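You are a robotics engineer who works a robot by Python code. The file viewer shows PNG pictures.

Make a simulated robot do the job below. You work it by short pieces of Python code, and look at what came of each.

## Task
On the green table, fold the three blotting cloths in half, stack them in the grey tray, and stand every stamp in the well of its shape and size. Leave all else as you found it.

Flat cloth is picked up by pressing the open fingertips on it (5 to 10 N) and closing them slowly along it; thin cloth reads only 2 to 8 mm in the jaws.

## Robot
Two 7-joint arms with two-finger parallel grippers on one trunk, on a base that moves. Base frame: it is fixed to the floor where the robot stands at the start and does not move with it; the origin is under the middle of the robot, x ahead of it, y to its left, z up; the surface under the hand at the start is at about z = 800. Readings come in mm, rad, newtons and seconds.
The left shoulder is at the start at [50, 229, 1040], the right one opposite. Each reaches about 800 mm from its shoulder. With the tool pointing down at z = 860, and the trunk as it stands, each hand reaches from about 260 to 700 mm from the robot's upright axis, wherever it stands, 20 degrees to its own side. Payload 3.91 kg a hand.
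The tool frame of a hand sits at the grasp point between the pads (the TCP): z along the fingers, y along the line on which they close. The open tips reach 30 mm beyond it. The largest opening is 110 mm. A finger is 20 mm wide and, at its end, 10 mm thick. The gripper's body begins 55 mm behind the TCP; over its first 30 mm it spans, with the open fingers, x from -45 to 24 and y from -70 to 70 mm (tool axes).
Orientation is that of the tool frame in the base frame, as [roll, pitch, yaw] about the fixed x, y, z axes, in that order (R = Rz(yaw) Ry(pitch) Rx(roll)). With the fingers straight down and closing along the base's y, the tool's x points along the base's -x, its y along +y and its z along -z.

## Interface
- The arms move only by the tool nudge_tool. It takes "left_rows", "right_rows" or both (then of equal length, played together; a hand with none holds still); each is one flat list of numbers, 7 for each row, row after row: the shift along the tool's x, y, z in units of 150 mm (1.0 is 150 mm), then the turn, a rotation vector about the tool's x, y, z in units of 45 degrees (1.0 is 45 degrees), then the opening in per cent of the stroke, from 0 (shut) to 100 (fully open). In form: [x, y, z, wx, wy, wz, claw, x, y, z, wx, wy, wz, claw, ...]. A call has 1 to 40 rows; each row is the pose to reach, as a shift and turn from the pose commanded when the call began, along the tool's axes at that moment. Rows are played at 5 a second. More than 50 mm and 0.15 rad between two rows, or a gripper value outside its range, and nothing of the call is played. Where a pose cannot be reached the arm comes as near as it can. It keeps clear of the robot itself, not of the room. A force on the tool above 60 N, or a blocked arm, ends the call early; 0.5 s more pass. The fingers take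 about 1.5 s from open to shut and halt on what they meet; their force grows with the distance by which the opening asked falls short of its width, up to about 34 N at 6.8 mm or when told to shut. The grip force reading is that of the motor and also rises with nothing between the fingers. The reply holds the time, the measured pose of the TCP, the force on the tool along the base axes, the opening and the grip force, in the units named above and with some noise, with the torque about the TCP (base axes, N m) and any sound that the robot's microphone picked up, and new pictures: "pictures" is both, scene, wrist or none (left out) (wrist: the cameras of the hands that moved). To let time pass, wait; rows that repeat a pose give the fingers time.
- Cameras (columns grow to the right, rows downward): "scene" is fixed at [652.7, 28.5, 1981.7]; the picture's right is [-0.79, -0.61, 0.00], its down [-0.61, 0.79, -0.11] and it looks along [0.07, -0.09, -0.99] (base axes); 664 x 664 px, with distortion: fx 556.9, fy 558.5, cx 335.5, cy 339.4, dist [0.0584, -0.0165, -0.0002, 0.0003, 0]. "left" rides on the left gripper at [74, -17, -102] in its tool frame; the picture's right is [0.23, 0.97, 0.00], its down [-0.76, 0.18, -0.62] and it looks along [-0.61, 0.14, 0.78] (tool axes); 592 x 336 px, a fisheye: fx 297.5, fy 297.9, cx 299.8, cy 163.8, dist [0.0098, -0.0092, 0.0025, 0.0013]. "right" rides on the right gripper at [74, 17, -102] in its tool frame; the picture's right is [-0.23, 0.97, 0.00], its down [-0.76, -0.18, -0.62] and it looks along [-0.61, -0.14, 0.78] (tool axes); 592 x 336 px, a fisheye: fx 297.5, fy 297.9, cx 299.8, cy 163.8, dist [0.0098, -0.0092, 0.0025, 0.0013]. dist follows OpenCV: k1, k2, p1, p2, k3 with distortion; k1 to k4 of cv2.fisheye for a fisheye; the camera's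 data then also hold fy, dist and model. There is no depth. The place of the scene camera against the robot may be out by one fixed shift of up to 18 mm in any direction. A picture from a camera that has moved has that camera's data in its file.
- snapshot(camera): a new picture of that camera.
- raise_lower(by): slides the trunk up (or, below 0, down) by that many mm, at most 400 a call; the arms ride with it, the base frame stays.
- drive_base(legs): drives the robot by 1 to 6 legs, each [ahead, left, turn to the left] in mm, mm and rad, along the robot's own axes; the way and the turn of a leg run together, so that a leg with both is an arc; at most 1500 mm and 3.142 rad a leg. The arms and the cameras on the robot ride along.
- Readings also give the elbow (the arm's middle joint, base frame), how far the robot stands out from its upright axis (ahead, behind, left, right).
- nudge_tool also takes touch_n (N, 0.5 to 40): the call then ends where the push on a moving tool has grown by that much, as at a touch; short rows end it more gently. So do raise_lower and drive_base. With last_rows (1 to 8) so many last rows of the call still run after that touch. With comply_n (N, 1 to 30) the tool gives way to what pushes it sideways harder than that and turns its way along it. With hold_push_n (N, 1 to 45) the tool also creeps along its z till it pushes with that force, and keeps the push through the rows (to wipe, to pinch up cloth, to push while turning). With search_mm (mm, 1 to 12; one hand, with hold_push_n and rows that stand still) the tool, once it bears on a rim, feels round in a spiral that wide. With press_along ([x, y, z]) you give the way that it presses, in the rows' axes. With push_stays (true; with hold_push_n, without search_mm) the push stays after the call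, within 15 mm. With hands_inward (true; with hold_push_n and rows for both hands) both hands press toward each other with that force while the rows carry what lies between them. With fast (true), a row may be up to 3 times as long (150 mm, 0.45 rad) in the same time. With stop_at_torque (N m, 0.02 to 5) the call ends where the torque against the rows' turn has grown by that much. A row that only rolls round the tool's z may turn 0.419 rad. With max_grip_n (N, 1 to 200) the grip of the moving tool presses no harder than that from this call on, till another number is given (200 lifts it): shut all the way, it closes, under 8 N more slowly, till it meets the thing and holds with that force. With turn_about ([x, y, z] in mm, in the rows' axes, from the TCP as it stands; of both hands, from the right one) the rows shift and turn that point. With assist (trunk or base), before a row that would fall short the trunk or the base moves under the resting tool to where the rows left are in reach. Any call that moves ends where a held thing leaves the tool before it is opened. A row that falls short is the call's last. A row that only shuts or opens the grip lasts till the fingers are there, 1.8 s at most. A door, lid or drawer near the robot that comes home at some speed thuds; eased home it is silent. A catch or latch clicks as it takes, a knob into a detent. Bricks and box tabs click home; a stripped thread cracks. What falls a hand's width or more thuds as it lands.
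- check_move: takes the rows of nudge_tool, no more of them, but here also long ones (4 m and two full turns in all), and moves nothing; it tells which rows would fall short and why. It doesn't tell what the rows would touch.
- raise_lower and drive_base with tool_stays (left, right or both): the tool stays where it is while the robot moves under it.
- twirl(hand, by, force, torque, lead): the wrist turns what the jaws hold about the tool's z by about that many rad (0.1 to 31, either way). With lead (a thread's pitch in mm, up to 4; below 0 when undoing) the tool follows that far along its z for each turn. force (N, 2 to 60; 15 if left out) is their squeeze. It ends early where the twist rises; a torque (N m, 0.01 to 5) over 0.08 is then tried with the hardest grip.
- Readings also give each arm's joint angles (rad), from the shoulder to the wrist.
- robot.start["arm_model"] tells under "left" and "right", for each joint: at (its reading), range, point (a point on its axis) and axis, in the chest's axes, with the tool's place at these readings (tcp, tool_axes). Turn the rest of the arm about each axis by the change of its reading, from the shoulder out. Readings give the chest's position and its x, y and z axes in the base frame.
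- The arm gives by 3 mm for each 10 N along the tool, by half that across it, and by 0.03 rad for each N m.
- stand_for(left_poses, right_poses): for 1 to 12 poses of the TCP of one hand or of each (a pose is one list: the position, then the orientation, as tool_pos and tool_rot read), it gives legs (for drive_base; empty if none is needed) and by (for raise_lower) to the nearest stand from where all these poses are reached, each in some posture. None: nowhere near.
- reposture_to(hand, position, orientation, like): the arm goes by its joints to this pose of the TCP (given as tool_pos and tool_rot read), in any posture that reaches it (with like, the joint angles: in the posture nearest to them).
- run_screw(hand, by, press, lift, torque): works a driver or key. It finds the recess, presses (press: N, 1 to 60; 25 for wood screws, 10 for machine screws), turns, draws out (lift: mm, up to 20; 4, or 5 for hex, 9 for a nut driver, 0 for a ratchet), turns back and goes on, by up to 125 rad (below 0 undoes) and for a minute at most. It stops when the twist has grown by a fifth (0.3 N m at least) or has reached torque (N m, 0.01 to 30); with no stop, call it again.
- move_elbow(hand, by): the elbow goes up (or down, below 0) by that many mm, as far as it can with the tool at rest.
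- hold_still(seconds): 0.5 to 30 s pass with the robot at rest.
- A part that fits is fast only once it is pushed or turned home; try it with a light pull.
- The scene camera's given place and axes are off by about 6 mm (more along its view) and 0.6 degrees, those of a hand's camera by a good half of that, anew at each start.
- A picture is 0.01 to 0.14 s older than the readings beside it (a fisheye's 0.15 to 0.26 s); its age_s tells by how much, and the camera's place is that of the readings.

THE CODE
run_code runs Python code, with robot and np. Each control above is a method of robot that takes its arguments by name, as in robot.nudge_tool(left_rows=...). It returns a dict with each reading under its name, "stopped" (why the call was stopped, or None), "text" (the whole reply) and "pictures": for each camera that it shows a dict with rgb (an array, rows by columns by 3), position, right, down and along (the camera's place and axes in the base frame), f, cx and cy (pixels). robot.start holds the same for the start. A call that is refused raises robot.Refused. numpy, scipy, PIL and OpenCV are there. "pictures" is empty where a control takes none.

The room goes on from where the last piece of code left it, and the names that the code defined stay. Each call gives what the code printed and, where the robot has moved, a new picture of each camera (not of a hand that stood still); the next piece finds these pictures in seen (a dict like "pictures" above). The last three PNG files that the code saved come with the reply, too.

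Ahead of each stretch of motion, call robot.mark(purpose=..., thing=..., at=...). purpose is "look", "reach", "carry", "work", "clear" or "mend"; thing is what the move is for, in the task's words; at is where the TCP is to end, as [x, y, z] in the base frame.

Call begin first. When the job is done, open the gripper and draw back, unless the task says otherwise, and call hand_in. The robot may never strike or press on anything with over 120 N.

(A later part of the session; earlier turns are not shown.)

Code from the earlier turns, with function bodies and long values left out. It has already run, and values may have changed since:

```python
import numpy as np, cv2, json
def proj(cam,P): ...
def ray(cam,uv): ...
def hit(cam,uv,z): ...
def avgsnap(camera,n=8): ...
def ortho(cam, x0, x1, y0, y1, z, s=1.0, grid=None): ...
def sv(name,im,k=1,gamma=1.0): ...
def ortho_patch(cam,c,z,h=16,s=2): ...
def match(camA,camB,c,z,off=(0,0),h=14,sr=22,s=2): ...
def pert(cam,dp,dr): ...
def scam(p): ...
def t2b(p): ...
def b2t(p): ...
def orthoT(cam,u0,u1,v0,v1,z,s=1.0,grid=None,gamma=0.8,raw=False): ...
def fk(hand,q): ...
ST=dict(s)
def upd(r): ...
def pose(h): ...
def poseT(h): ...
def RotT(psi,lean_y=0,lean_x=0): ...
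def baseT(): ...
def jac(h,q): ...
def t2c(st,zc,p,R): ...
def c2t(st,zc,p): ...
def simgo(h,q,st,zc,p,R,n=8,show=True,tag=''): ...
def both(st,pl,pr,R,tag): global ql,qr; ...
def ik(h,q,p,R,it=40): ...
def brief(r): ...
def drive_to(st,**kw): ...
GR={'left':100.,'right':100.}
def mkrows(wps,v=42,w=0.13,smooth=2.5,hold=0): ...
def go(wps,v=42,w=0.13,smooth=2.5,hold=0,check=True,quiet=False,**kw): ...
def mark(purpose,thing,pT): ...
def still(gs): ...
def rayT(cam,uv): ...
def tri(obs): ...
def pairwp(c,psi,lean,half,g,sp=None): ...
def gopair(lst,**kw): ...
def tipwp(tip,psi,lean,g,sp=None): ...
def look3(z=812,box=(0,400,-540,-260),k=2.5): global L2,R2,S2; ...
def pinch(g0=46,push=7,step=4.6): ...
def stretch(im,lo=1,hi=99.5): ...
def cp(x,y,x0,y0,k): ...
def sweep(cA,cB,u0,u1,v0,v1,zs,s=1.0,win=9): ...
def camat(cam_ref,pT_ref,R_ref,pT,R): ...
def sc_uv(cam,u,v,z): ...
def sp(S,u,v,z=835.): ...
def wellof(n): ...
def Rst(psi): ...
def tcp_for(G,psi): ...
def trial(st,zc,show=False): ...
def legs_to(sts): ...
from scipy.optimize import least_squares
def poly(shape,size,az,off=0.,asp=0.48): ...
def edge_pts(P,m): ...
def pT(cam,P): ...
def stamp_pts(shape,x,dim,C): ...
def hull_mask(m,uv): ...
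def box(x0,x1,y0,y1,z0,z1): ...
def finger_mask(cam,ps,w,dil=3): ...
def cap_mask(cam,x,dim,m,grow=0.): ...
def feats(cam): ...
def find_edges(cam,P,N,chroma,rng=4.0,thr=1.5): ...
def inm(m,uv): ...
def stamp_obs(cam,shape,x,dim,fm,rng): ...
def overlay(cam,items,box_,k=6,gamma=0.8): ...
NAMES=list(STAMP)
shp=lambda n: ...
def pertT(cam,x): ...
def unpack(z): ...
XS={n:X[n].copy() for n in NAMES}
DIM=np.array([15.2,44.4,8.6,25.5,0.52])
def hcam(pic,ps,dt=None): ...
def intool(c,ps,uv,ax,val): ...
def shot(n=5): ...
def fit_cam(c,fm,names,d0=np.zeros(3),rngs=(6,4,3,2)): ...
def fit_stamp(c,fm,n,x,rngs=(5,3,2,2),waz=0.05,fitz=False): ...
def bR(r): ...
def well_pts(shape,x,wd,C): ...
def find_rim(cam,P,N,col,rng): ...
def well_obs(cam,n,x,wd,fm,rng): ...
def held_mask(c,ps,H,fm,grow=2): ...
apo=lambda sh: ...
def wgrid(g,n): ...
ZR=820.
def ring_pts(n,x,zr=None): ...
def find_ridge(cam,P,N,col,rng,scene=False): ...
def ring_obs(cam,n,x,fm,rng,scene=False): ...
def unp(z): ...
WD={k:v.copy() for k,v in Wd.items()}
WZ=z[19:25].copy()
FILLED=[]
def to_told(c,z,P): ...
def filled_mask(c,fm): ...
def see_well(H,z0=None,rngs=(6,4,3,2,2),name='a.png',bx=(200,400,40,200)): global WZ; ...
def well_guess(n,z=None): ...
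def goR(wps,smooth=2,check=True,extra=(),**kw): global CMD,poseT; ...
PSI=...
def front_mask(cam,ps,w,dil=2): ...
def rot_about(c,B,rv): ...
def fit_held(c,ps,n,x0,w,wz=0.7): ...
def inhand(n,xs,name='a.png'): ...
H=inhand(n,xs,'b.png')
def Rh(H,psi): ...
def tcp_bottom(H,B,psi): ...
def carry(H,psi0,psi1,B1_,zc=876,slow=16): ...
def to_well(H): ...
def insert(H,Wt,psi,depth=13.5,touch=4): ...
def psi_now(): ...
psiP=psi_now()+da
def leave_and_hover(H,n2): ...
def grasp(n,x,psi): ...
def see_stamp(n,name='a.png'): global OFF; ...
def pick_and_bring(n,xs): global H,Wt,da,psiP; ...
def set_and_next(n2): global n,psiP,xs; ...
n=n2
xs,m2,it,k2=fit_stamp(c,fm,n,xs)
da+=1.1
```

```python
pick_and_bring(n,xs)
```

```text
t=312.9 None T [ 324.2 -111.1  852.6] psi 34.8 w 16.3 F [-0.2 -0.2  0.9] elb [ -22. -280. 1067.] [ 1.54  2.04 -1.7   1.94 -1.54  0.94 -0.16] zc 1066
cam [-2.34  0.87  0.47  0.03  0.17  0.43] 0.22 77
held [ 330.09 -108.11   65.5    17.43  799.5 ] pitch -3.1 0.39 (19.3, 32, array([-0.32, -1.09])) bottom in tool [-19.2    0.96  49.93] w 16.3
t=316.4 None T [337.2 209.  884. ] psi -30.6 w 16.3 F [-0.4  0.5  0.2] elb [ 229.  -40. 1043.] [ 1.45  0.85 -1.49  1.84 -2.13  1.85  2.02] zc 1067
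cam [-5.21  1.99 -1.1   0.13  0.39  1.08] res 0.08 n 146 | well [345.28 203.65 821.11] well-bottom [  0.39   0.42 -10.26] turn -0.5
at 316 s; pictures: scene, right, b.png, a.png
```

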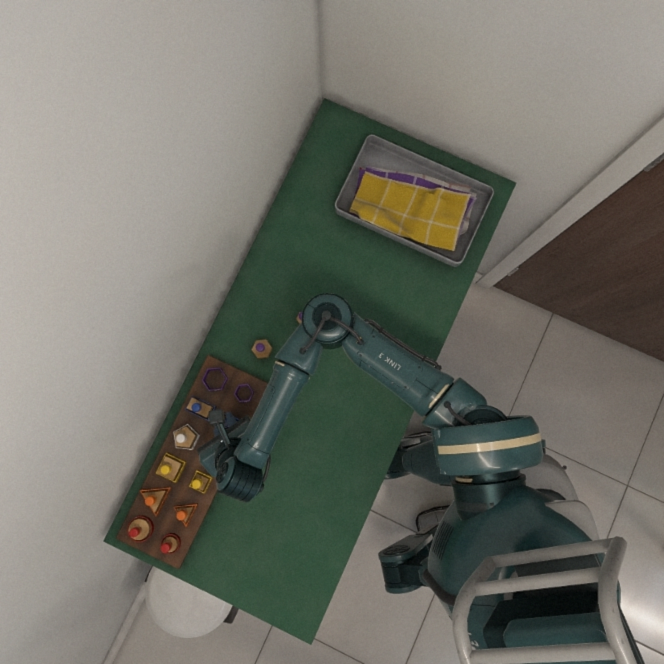

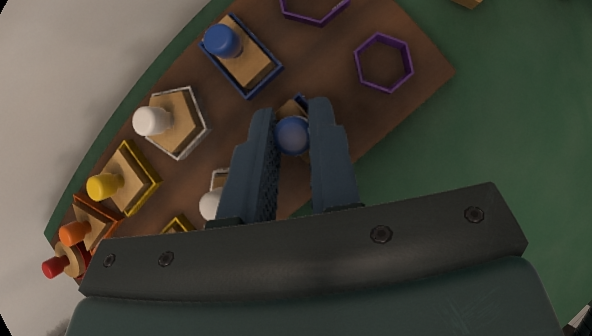

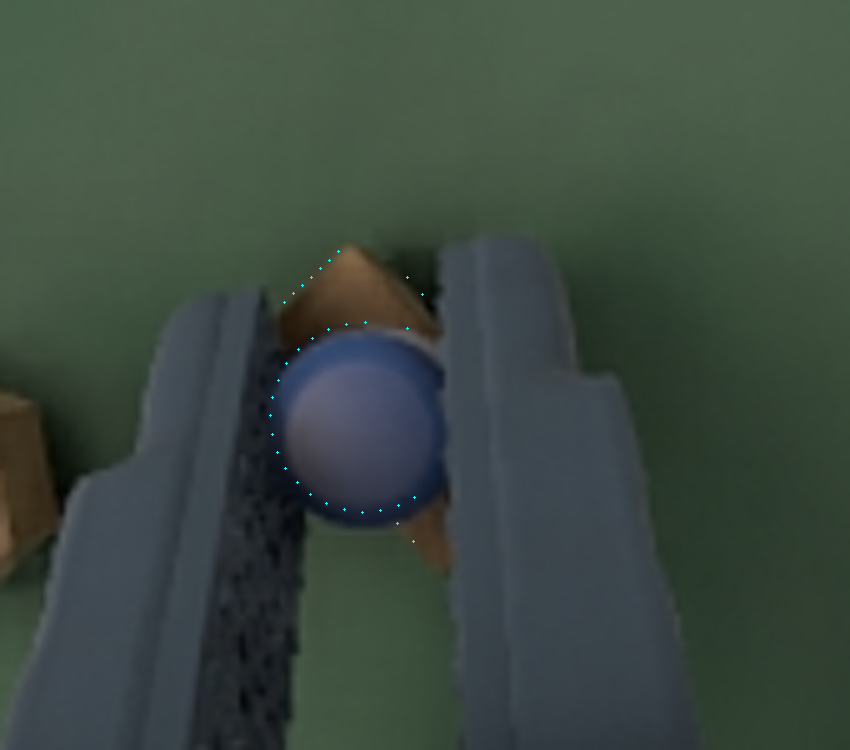

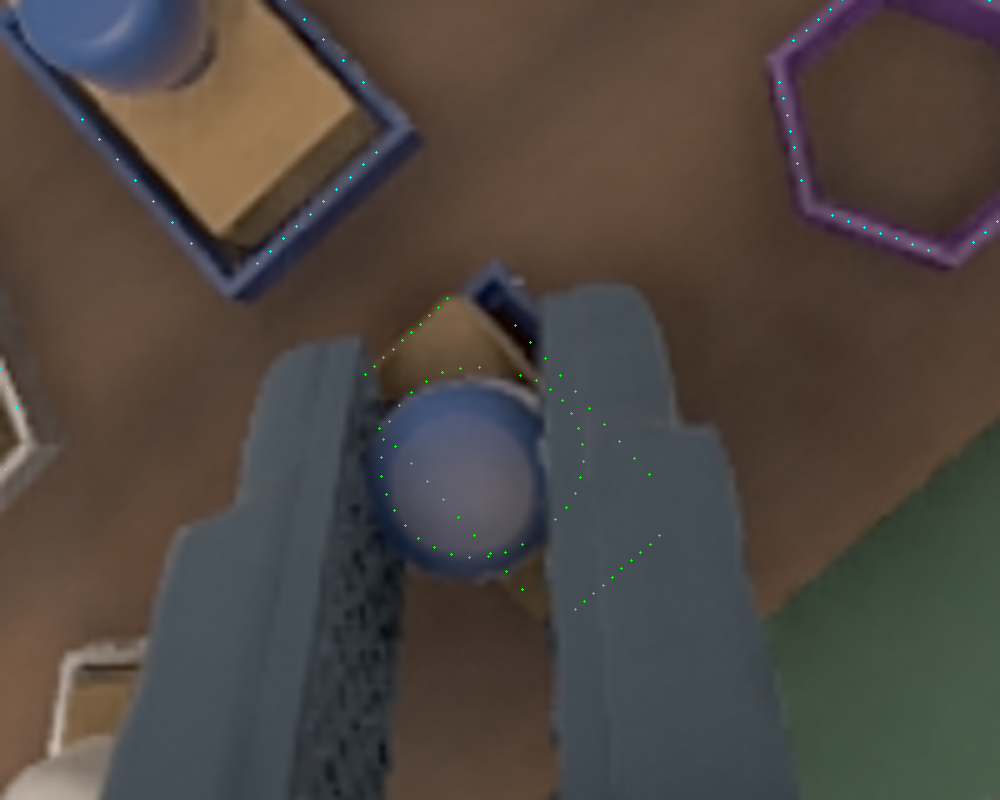

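```python
Rg_=Rst(34.8); pg_=np.array([324.2,-111.1,852.6])
b=Rg_.inv().apply(np.r_[xs[:2],800.8]-pg_); print(b); b[1]=0.3
H.update(b=b,R=Rg_,az=xs[2],psi=34.8,ph=0.)
c,ps,fm=shot(); p,R=ps; B=p+R.apply(b); D=R*Rg_.inv()
x=np.r_[0,0,xs[2],xs[3],0]; Cl=D.inv().apply(b2t(c['position'])-B)
P=D.apply(stamp_pts(shp(n),x,DIM,Cl)[0])+B
sv('a.png',overlay(c,[(pT(c,P),(0,255,0))],(250,340,85,175),10,0.7))
Wt,da=see_well(H,name=None)
```

```text
[-18.0916   0.3675  49.0477]
cam [-5.21  2.   -1.09  0.13  0.39  1.08] res 0.08 n 146 | well [345.28 203.65 821.11] well-bottom [ -0.37   0.1  -11.59] turn -0.7
at 316 s; pictures: a.png
```

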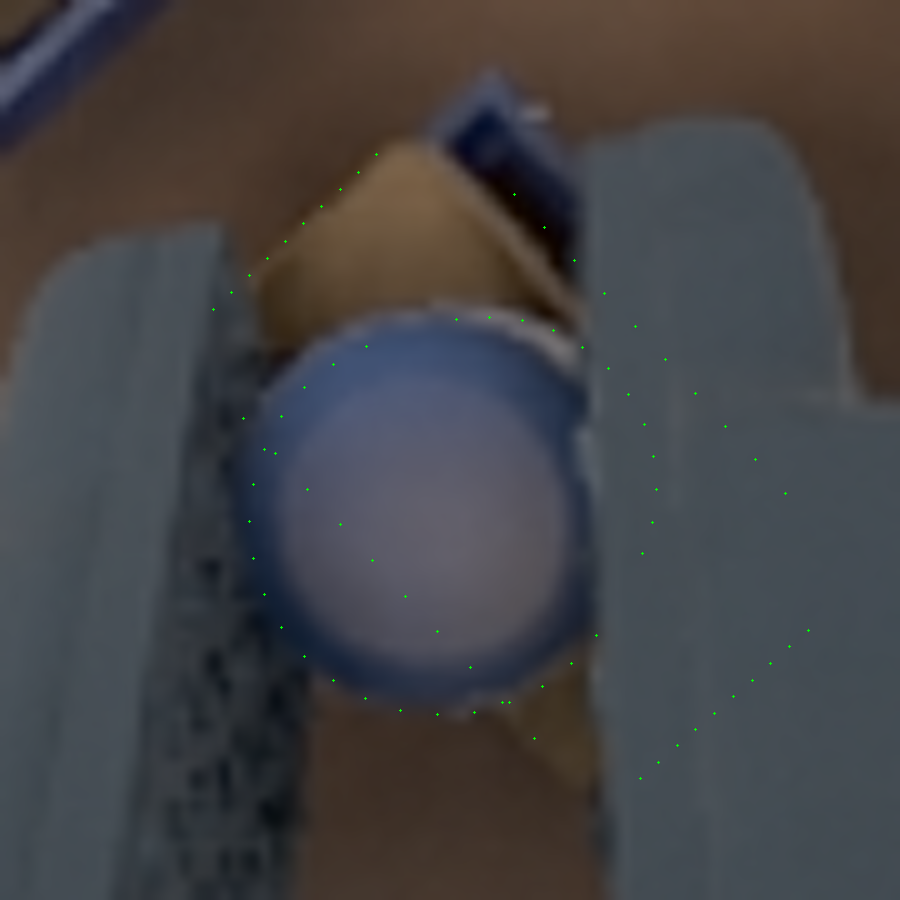

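```python
H['b'][1]=0.05
set_and_next('purple big hexagon')
```

```text
t=318.4 stopped in row 7 (ri T [338.6 207.3 865.2] psi -31.2 w 16.3 F [-0.5  0.3  0.7] elb [ 227.  -45. 1035.] [ 1.41  0.86 -1.48  1.81 -2.12  1.8   2.01] zc 1067
bottom - rim [-0.58 -0.08 -8.44]
cam [-4.68  1.44 -2.1  -0.06  0.45  0.23] res 0.11 n 130 | well [344.63 204.64 822.12] well-bottom [-0.07  1.07  8.71] turn 0.3
bottom z 813.4
t=321.5 None T [344.2  37.3 868.8] psi 10.0 w 47.3 F [-0.4  0.1  0.1] elb [  99. -232. 1068.] [ 1.33  1.62 -1.45  2.13 -2.03  1.18  1.01] zc 1067
cam [-4.08 -2.79  8.52  2.35  0.23 -0.03] 0.29 80 | stamp [351.97  37.93  91.49  22.79 800.3 ] 0.21 74 move [  0.8  -0.6 -16.3]
at 322 s; pictures: scene, right, b.png, a.png
```

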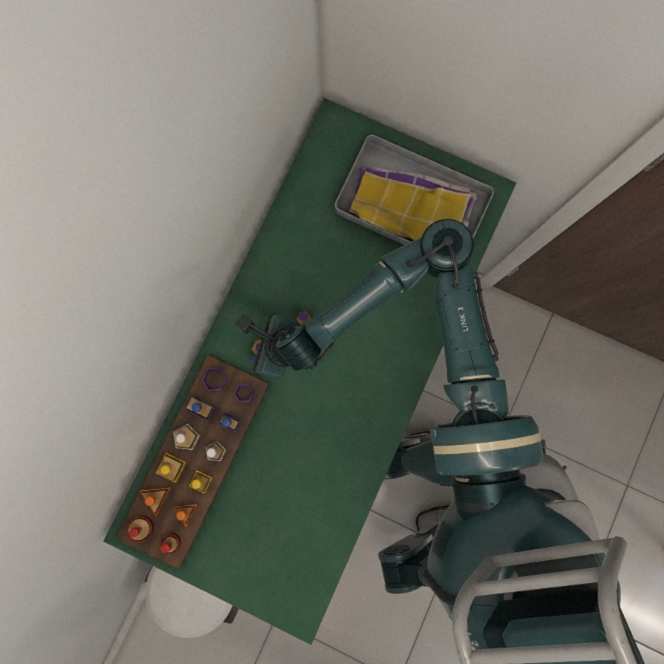

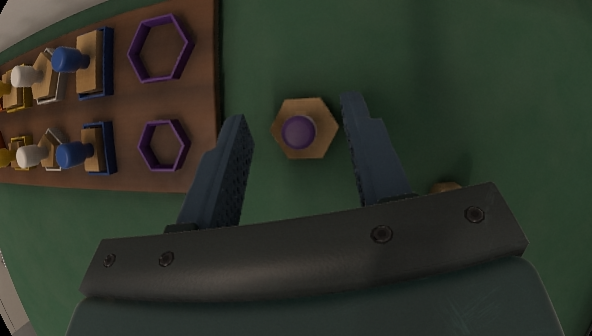

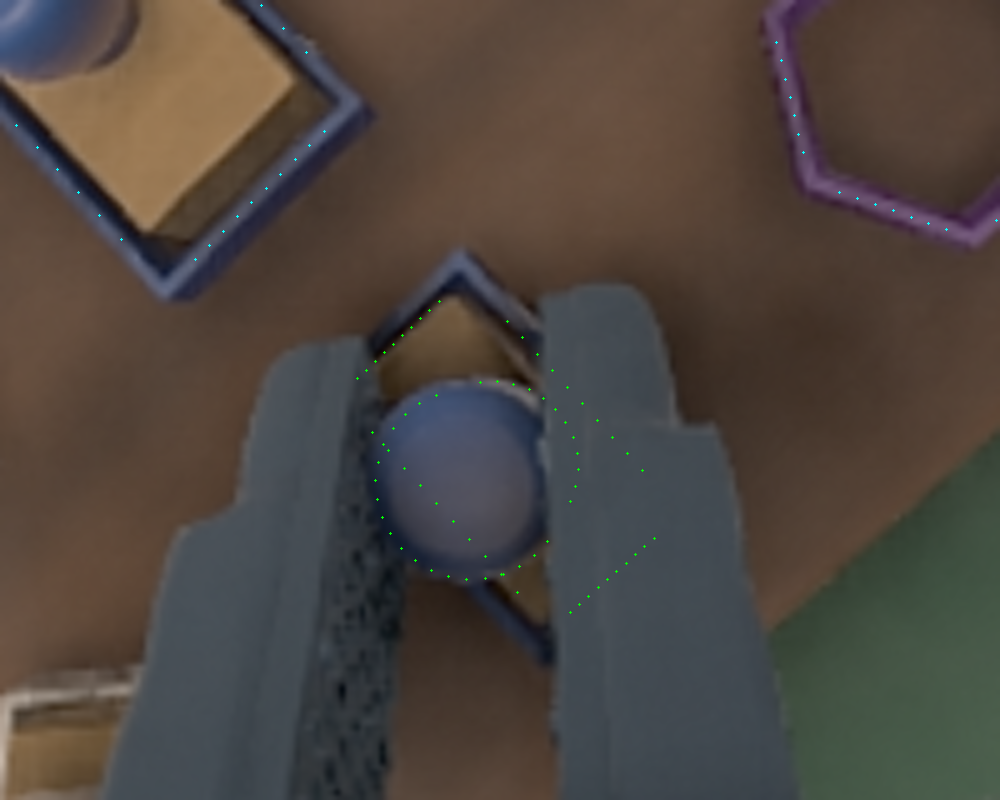

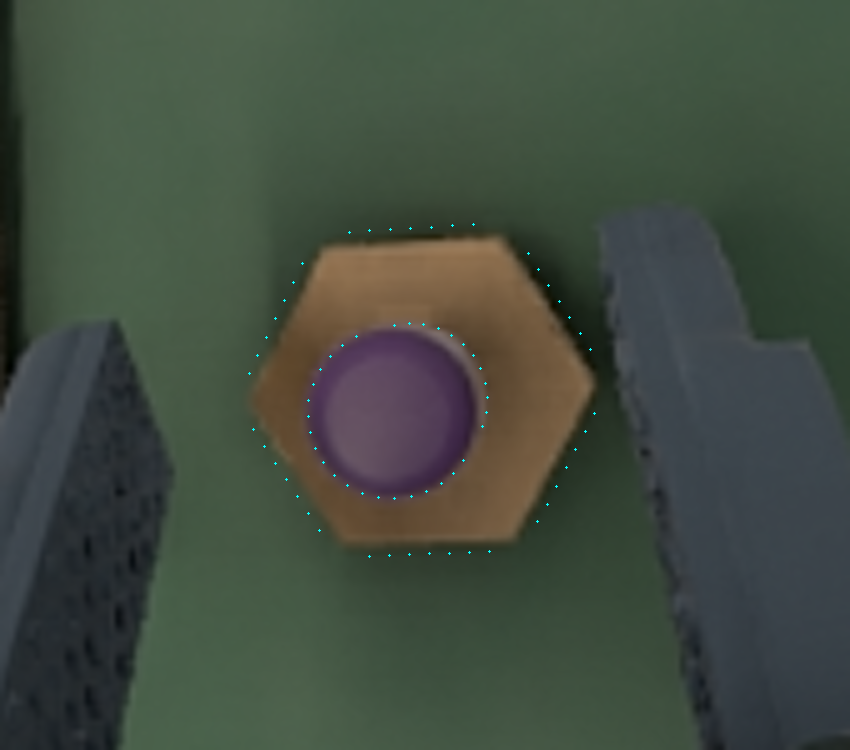

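```python
XS[n][3]=21.9; xs[3]=21.9
c,ps,fm=shot(); xs,m2,it,k2=fit_stamp(c,fm,n,xs); print(np.round(xs,2),m2)
def pick_and_bring(n,xs):
    global H,psiP,Wt,da
    r=grasp(n,xs,PSI[n][0]); bR(r)
    assert 12<ST['right_width']<20 and not r['stopped']
    H=inhand(n,xs,'b.png')
    assert abs(H['b'][1])<1.0 and abs(H['az']-xs[2])<2 and abs(H['ph'])<1.8
    psiP=to_well(H)
    Wt,da=see_well(H)
WOFF=np.array([5.2,-2.0,2.4])
pick_and_bring(n,xs)
```

```text
[351.99  37.91  91.51  21.9  800.3 ] 0.24261777679355578
t=323.3 None T [345.4  37.3 852.1] psi 10.0 w 16.1 F [-0.3  0.4  0.7] elb [ 101. -231. 1067.] [ 1.3   1.61 -1.47  2.11 -2.07  1.14  1.03] zc 1067
held [351.32  37.96  91.57  21.9  800.23] pitch -2.5 0.26 (22.9, 33, array([ 0.49, -1.09])) bottom in tool [-19.26   0.28  48.52] w 16.1
Traceback (most recent call last):
  File "code126", line 12, in <module>
    pick_and_bring(n,xs)
    ~~~~~~~~~~~~~~^^^^^^
  File "code126", line 8, in pick_and_bring
    assert abs(H['b'][1])<1.0 and abs(H['az']-xs[2])<2 and abs(H['ph'])<1.8
           ^^^^^^^^^^^^^^^^^^^^^^^^^^^^^^^^^^^^^^^^^^^^^^^^^^^^^^^^^^^^^^^^
AssertionError
at 323 s; pictures: scene, right, b.png
```

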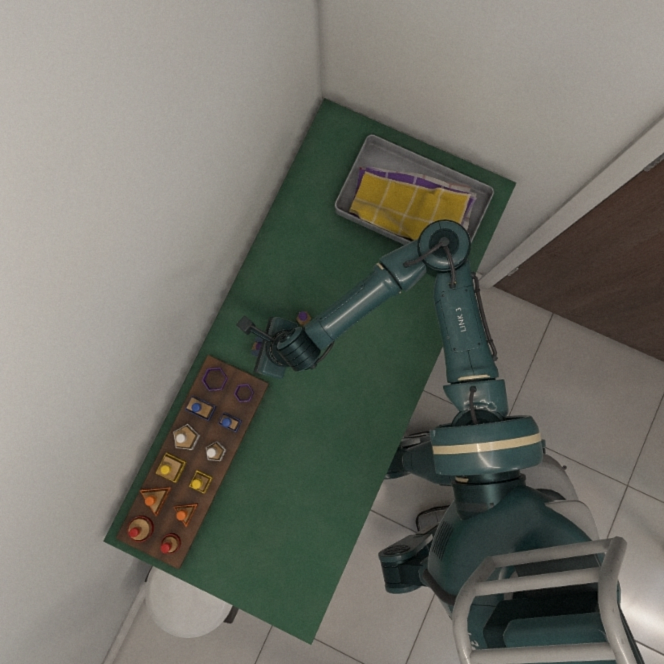

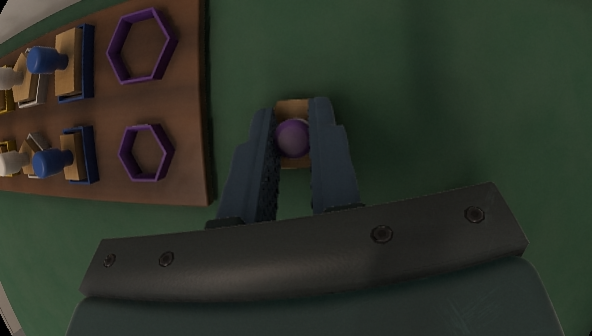

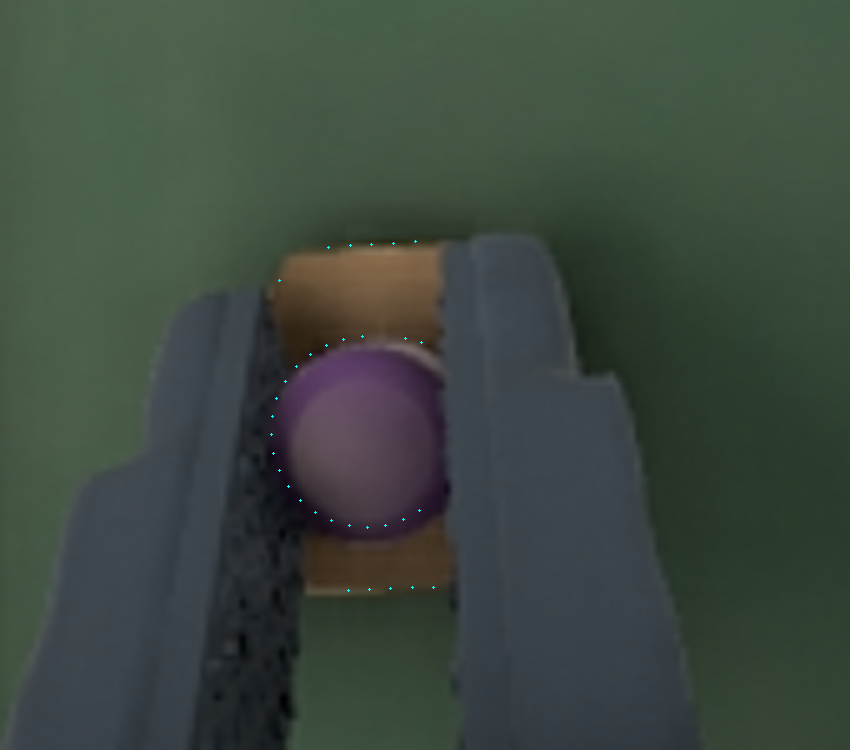

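```python
def held_upright(n,xs):
    p,R=poseT('right'); b=R.inv().apply(np.r_[xs[:2],xs[4]]-p); print('b',np.round(b,2)); b[1]=0.15
    return dict(n=n,b=b,R=R,az=xs[2],x=xs.copy(),ph=0.,psi=psi_now())
H=held_upright(n,xs)
psiP=to_well(H)
Wt,da=see_well(H)
```

```text
b [-18.65   0.45  48.77]
t=325.4 None T [406.4 137.4 882.5] psi 8.4 w 16.1 F [-0.2  0.4  0. ] elb [ 185. -145. 1049.] [ 1.41  1.22 -1.42  1.83 -2.06  1.33  1.08] zc 1067
cam [-5.15  1.2   0.11  0.51  0.09  0.07] res 0.06 n 97 | well [412.77 137.7  819.79] well-bottom [ -0.12  -0.39 -10.91] turn 0.2
at 325 s; pictures: scene, right, a.png
```

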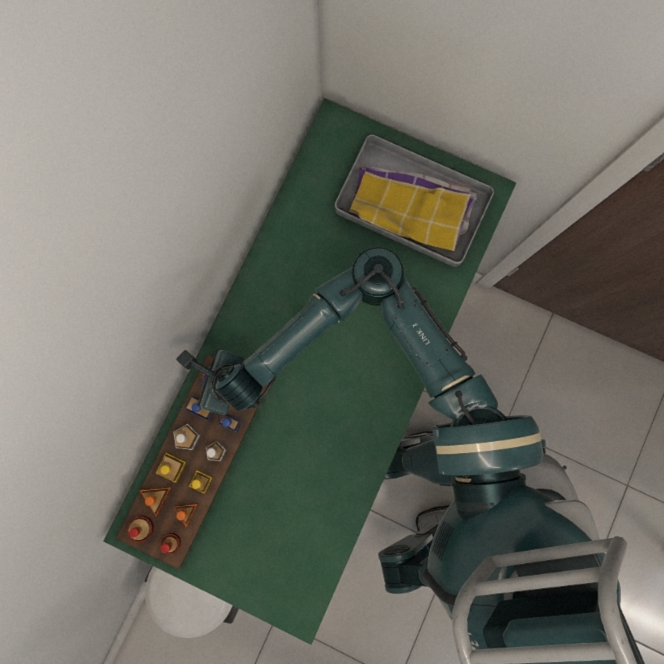

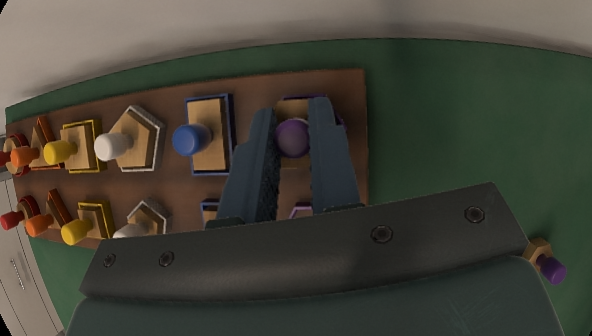

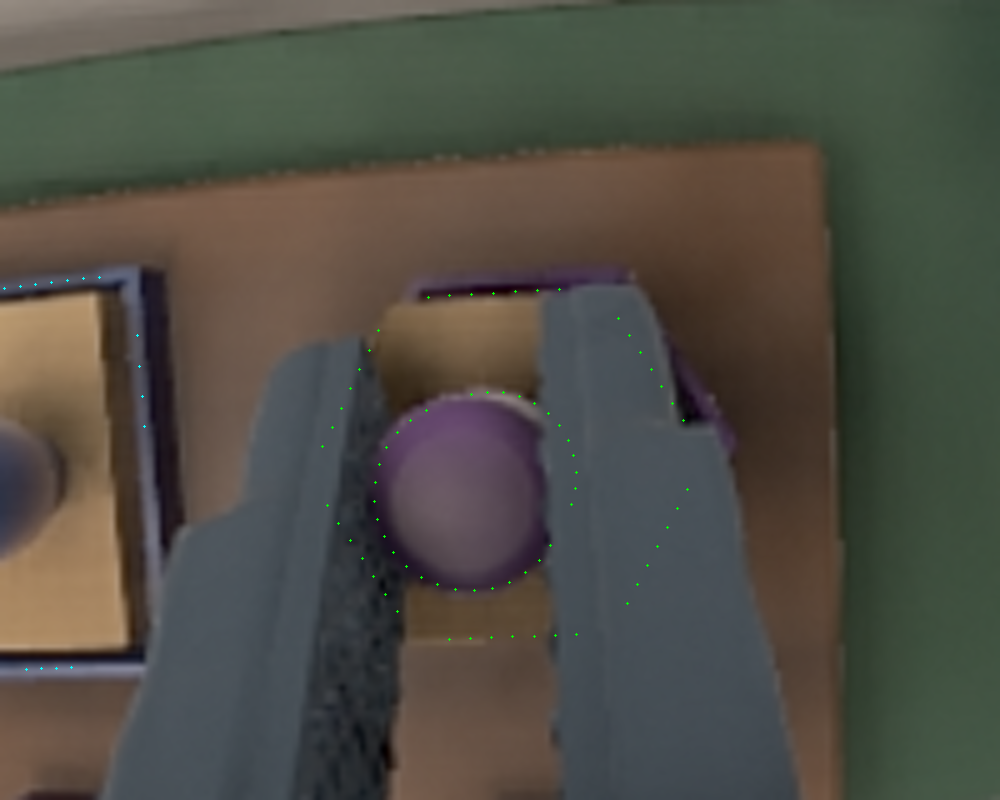

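```python
set_and_next('purple small hexagon')
```

```text
t=327.3 stopped in row 6 (ri T [405.7 136.8 863.8] psi 8.5 w 16.1 F [-0.3  0.2  1. ] elb [ 184. -146. 1044.] [ 1.37  1.22 -1.44  1.82 -2.09  1.29  1.1 ] zc 1067
bottom - rim [-0.57 -0.14 -9.19]
cam [-4.47  1.28 -2.61  0.57  0.15  0.18] res 0.06 n 98 | well [412.2  137.64 822.48] well-bottom [-0.    0.08 10.48] turn -0.0
bottom z 812.0
t=330.1 None T [292.  -59.  868.3] psi 8.1 w 44.8 F [-0.2  0.1  0.4] elb [  -9. -277. 1090.] [ 1.37  2.   -1.55  2.26 -1.97  1.04  0.83] zc 1068
cam [-4.16  1.4  -2.36  0.13 -0.02 -0.02] 0.3 64 | stamp [298.49 -57.24  92.65  15.62 800.3 ] 0.28 58 move [ -0.5   0.7 -15.8]
at 330 s; pictures: scene, right, b.png, a.png
```

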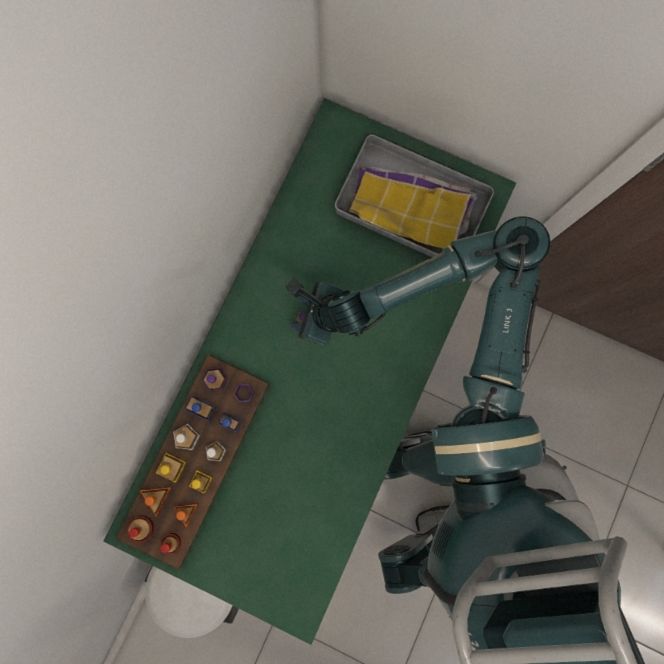

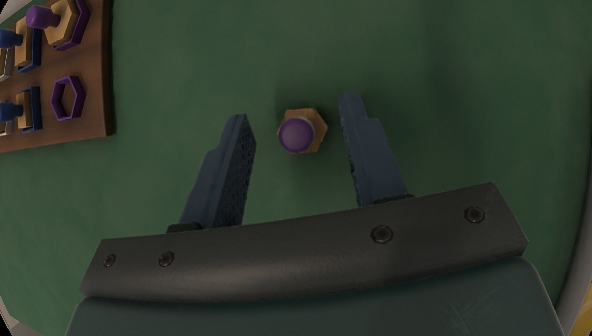

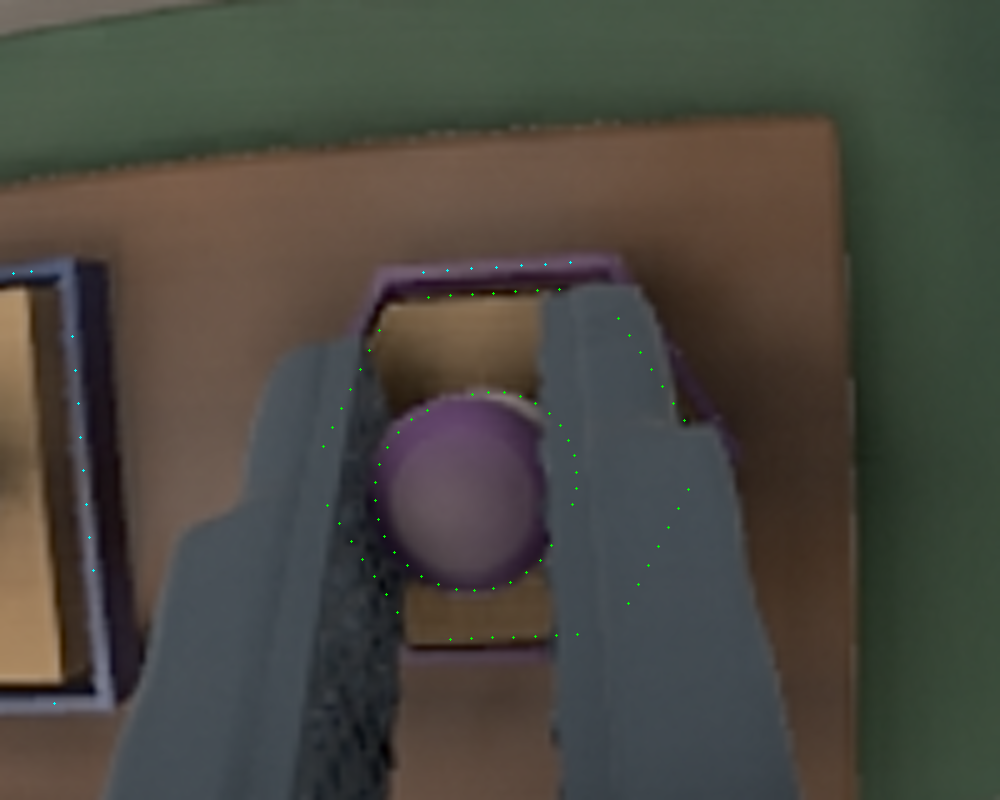

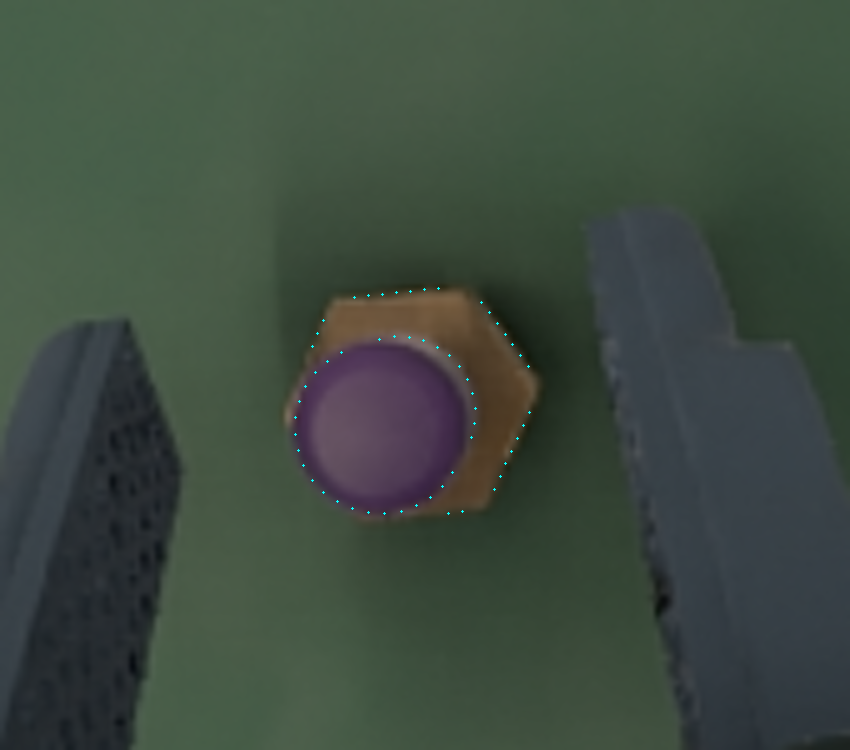

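```python
r=grasp(n,xs,PSI[n][0]); bR(r)
assert 12<ST['right_width']<20 and not r['stopped']
H=held_upright(n,xs)
c,ps,fm=shot(); sv('b.png',overlay(c,[(pT(c,stamp_pts(shp(n),xs,DIM,b2t(c['position']))[0]),(0,255,0))],(220,390,50,200),5))
psiP=to_well(H)
Wt,da=see_well(H)
```

```text
t=332.0 None T [291.7 -58.7 852.1] psi 7.9 w 16.3 F [-0.2  0.1  0.2] elb [  -5. -276. 1091.] [ 1.35  1.99 -1.6   2.25 -2.01  0.98  0.85] zc 1068
b [-18.16  -0.25  49.  ]
t=334.5 None T [338.  137.1 882.8] psi 5.5 w 16.3 F [-0.3  0.2  0.3] elb [ 171. -163. 1044.] [ 1.31  1.28 -1.34  2.1  -2.11  1.45  1.3 ] zc 1067
cam [-5.41  0.61 -0.44  0.81  0.06  0.27] res 0.06 n 162 | well [344.85 137.62 820.26] well-bottom [ -0.17  -0.31 -10.77] turn -0.3
at 335 s; pictures: scene, right, b.png, a.png
```

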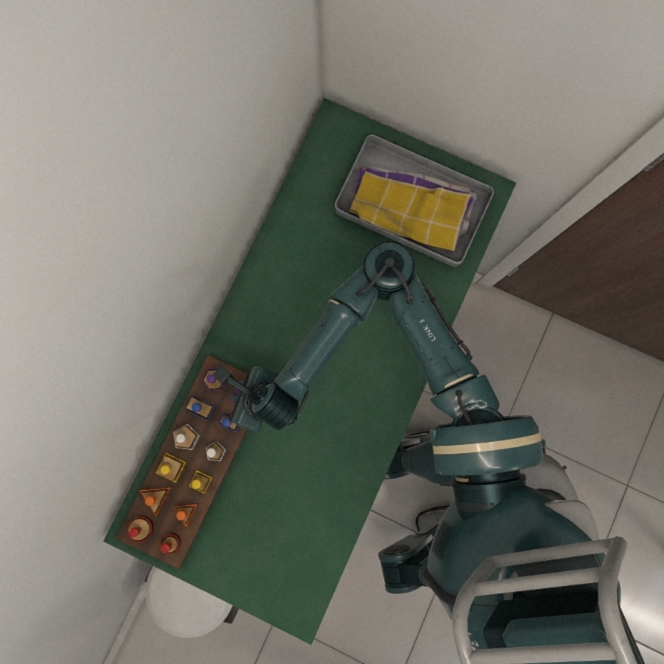

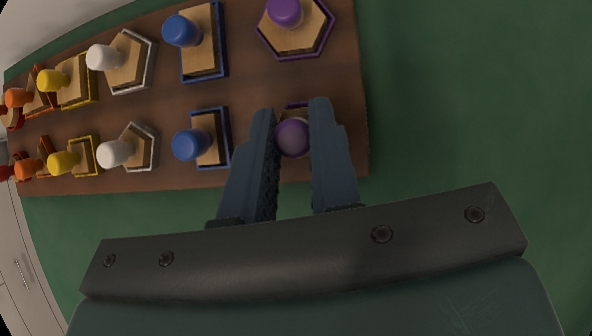

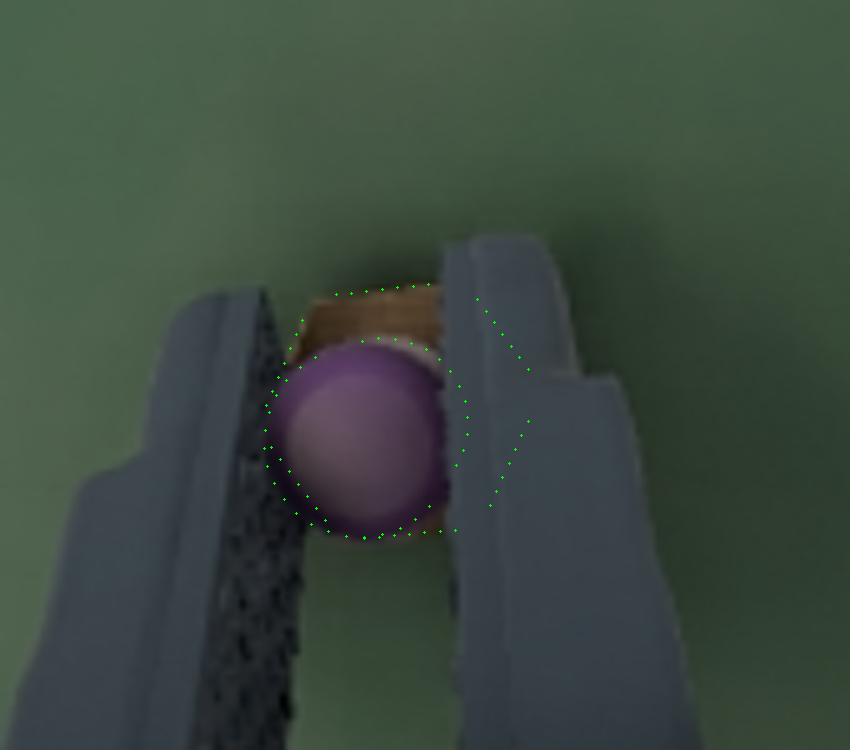

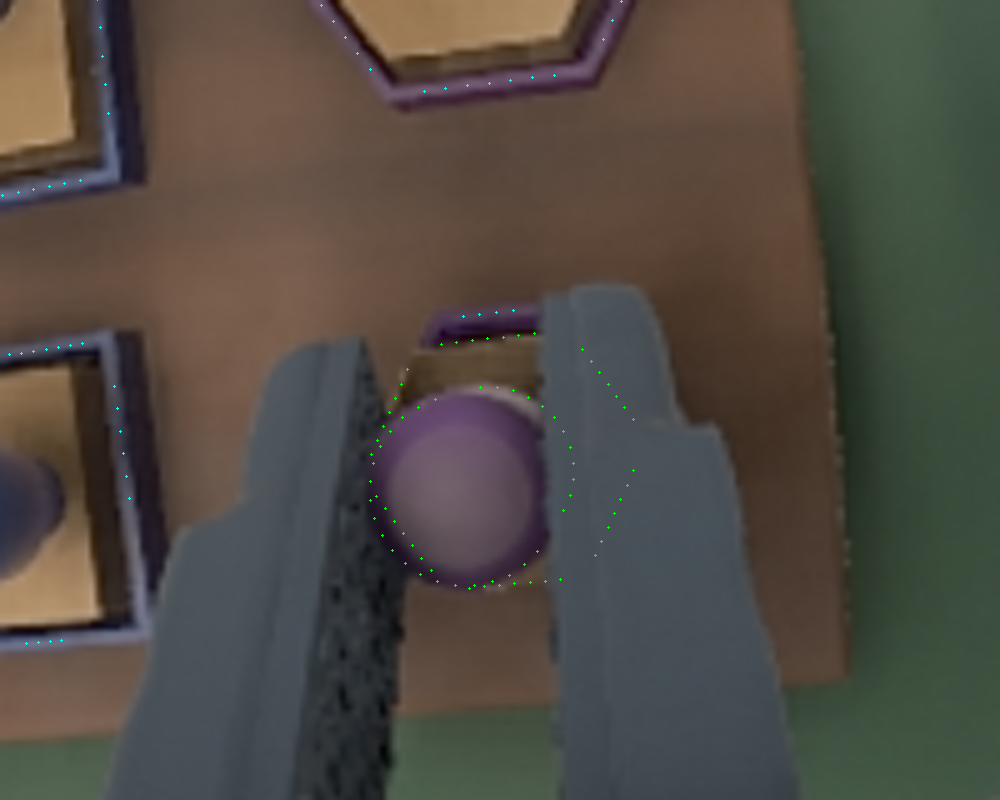

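```python
set_and_next(None)
FILLED.append(n)
p0,R0=poseT('right'); pe=np.array([285,150,1030.])
mark('clear',n+' stamp',pe)
r=upd(robot.nudge_tool(right_rows=still([31]))); GR['right']=31.
p0,R0=poseT('right')
r=goR([(p0+[0,0,45],R0,34,28),(pe,Rst(8),75,40)]); bR(r)
Fh=avgsnap('right',8); Fs=scam(avgsnap('scene',20))
sv('a.png',Fh['rgb'],2.3,0.75)
sv('b.png',orthoT(Fs,280,470,90,530,825,3.2,20,0.75))
sv('c.png',orthoT(Fs,20,360,-500,-270,825,3.2,20,0.75))
```

```text
t=336.5 stopped in row 6 (ri T [337.4 137.5 864.1] psi 5.5 w 16.3 F [-0.5  0.2  0.5] elb [ 172. -162. 1044.] [ 1.32  1.28 -1.41  2.09 -2.14  1.4   1.33] zc 1067
bottom - rim [-0.42  0.69 -9.11]
cam [-4.7   0.22 -2.59  0.66  0.07  0.26] res 0.07 n 160 | well [344.15 138.43 822.44] well-bottom [-0.28  0.12 10.12] turn -0.4
bottom z 812.3
t=339.0 None T [ 286.   149.7 1030.1] psi 8.0 w 82.8 F [-0.5  0.6  0.2] elb [ 187. -140. 1082.] [ 1.63  1.19 -1.15  2.16 -1.78  1.85  1.3 ] zc 1067
at 339 s; pictures: scene, right, a.png, b.png, c.png
```

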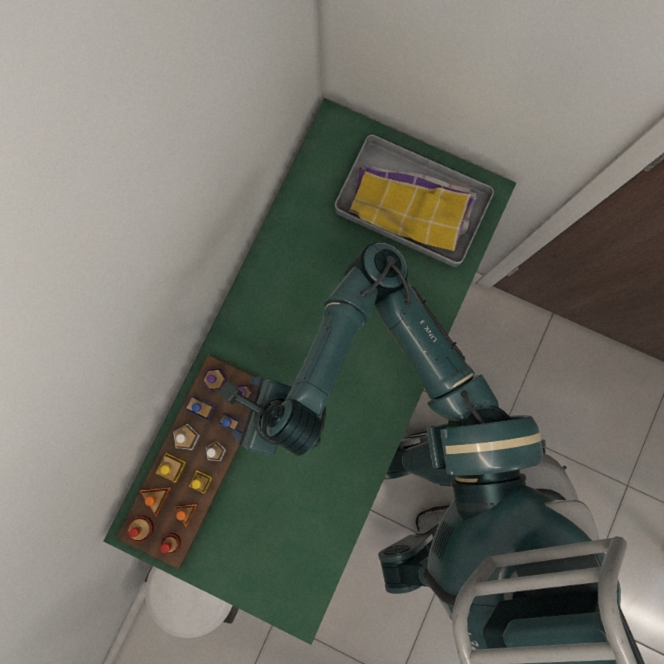

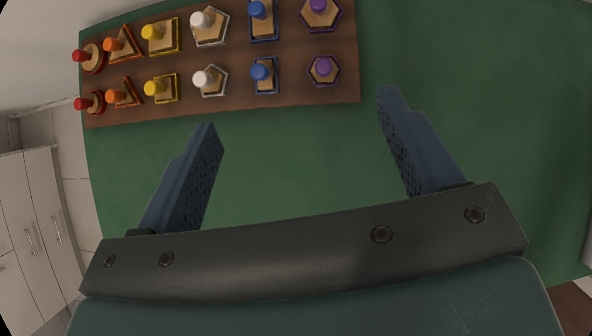

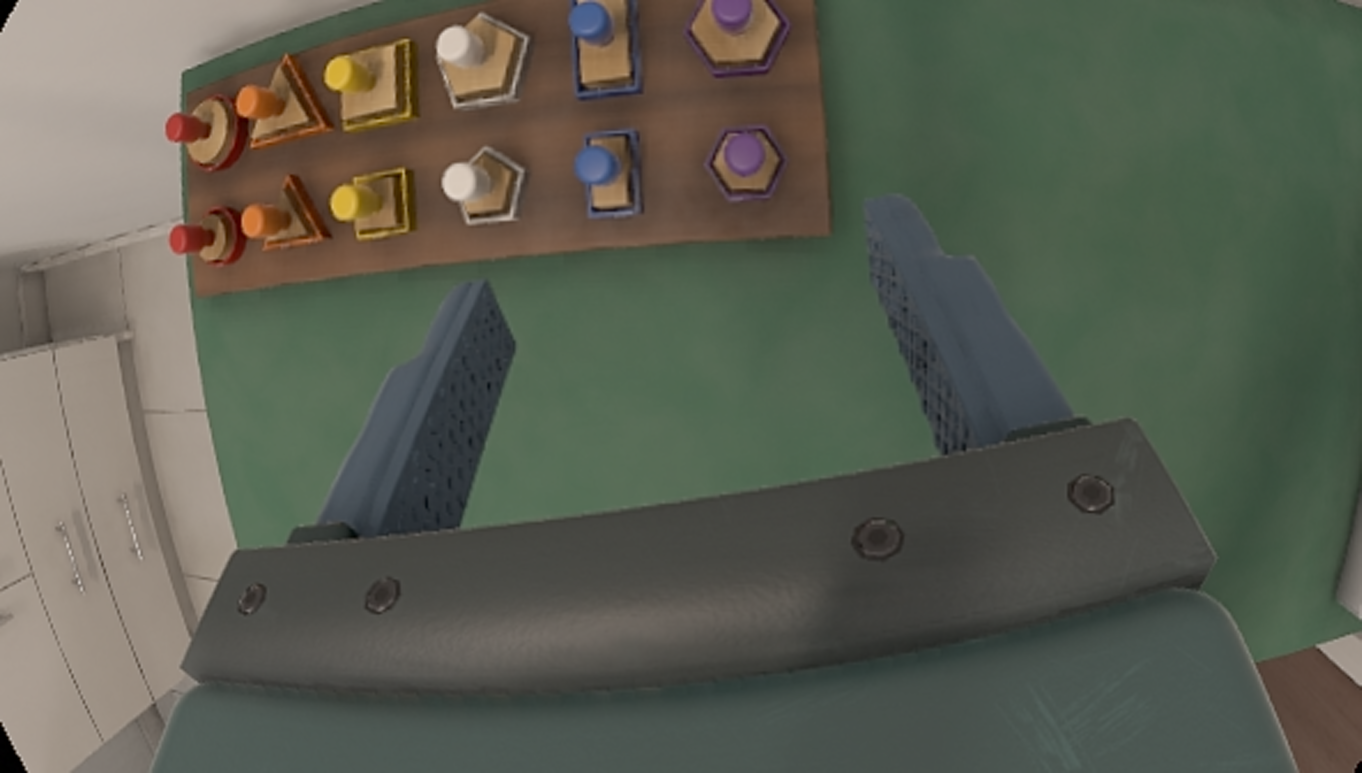

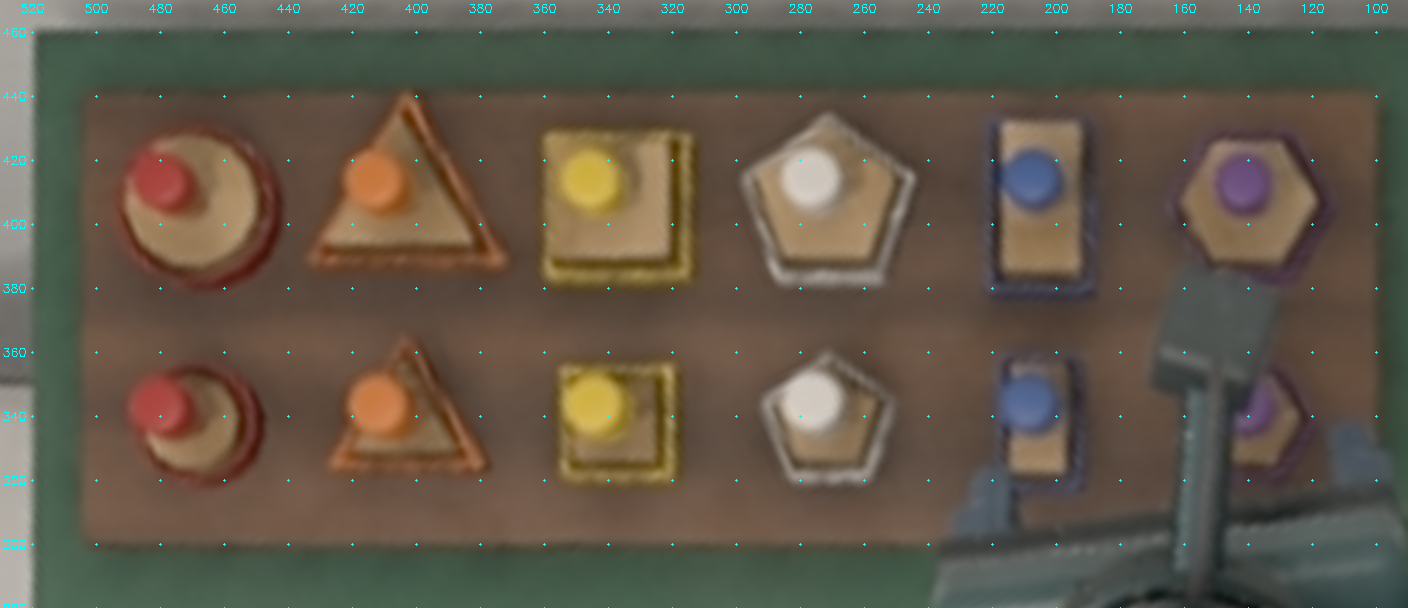

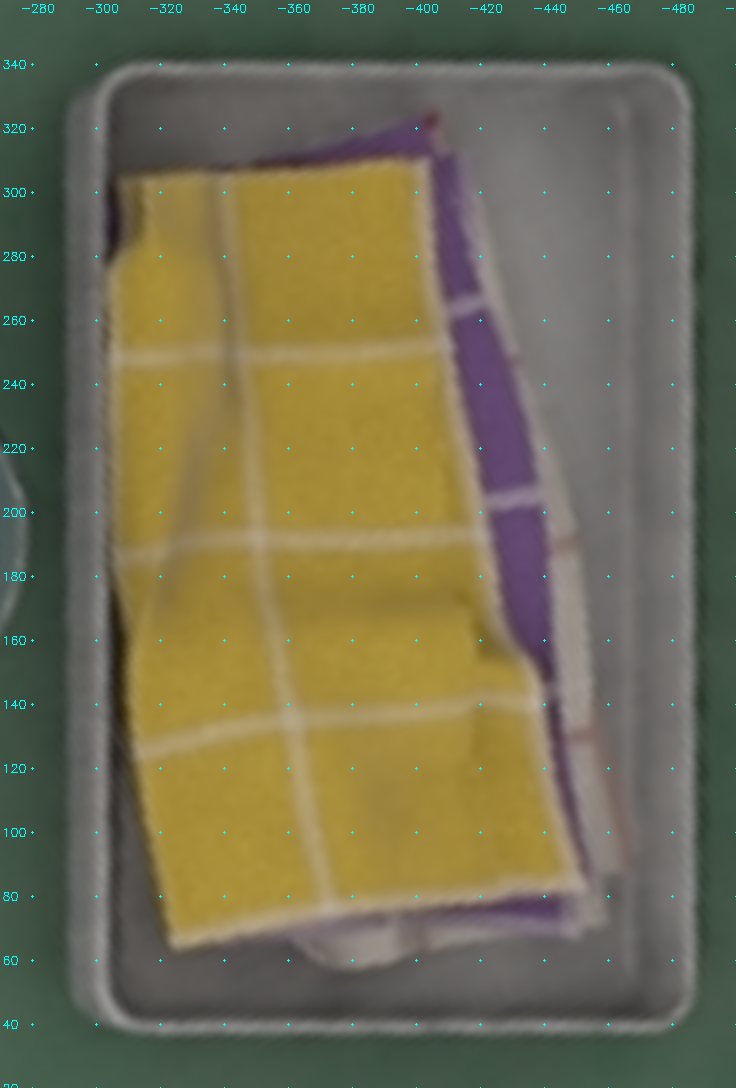

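```python
ps=poseT('right'); c=hcam(Fh,ps); fm=finger_mask(c,ps,ST['right_width']+1.5,3); z=WZ.copy()
for rng in (6,4,3,2):
    cc=pertT(c,z*[1,1,1,.01,.01,.01]); m=filled_mask(cc,fm); OB=[]
    for k in NAMES:
        ob=ring_obs(cc,k,WD[k],m,rng)
        if ob['ok'].sum()>3: OB.append((ring_pts(k,WD[k])[0],ob))
    s=least_squares(lambda z:np.concatenate([(((pT(pertT(c,z*[1,1,1,.01,.01,.01]),P)-ob['E'])*ob['n']).sum(1))[ob['ok']] for P,ob in OB]+[z[3:]*0.5]),z,loss='soft_l1',f_scale=0.3); z=s.x
cc=pertT(c,z*[1,1,1,.01,.01,.01]); print(np.round(z,2),np.median(np.abs(s.fun)))
it=[]
for k in NAMES:
    x=np.r_[WD[k][:3],XS[k][3],ZR-8.8]; P,N,kd=stamp_pts(shp(k),x,DIM,b2t(cc['position'])); it.append((pT(cc,P[kd==1]),(0,255,0)))
sv('a.png',overlay(c,it,(60,360,0,130),4.7,0.75))
Lf=avgsnap('left',3); sv('b.png',Lf['rgb'],1.6,0.8)
print(poseT('left')[0],ST['left_width'],poseT('right')[0],ST['right_width'])
```

```text
[-7.03 -0.06 -2.63  0.32 -0.27  0.31] 0.17870714243514602
[-156.1636  661.3323 1010.    ] 76.2 [ 285.9643  149.6643 1030.1   ] 82.8
at 339 s; pictures: a.png, b.png
```

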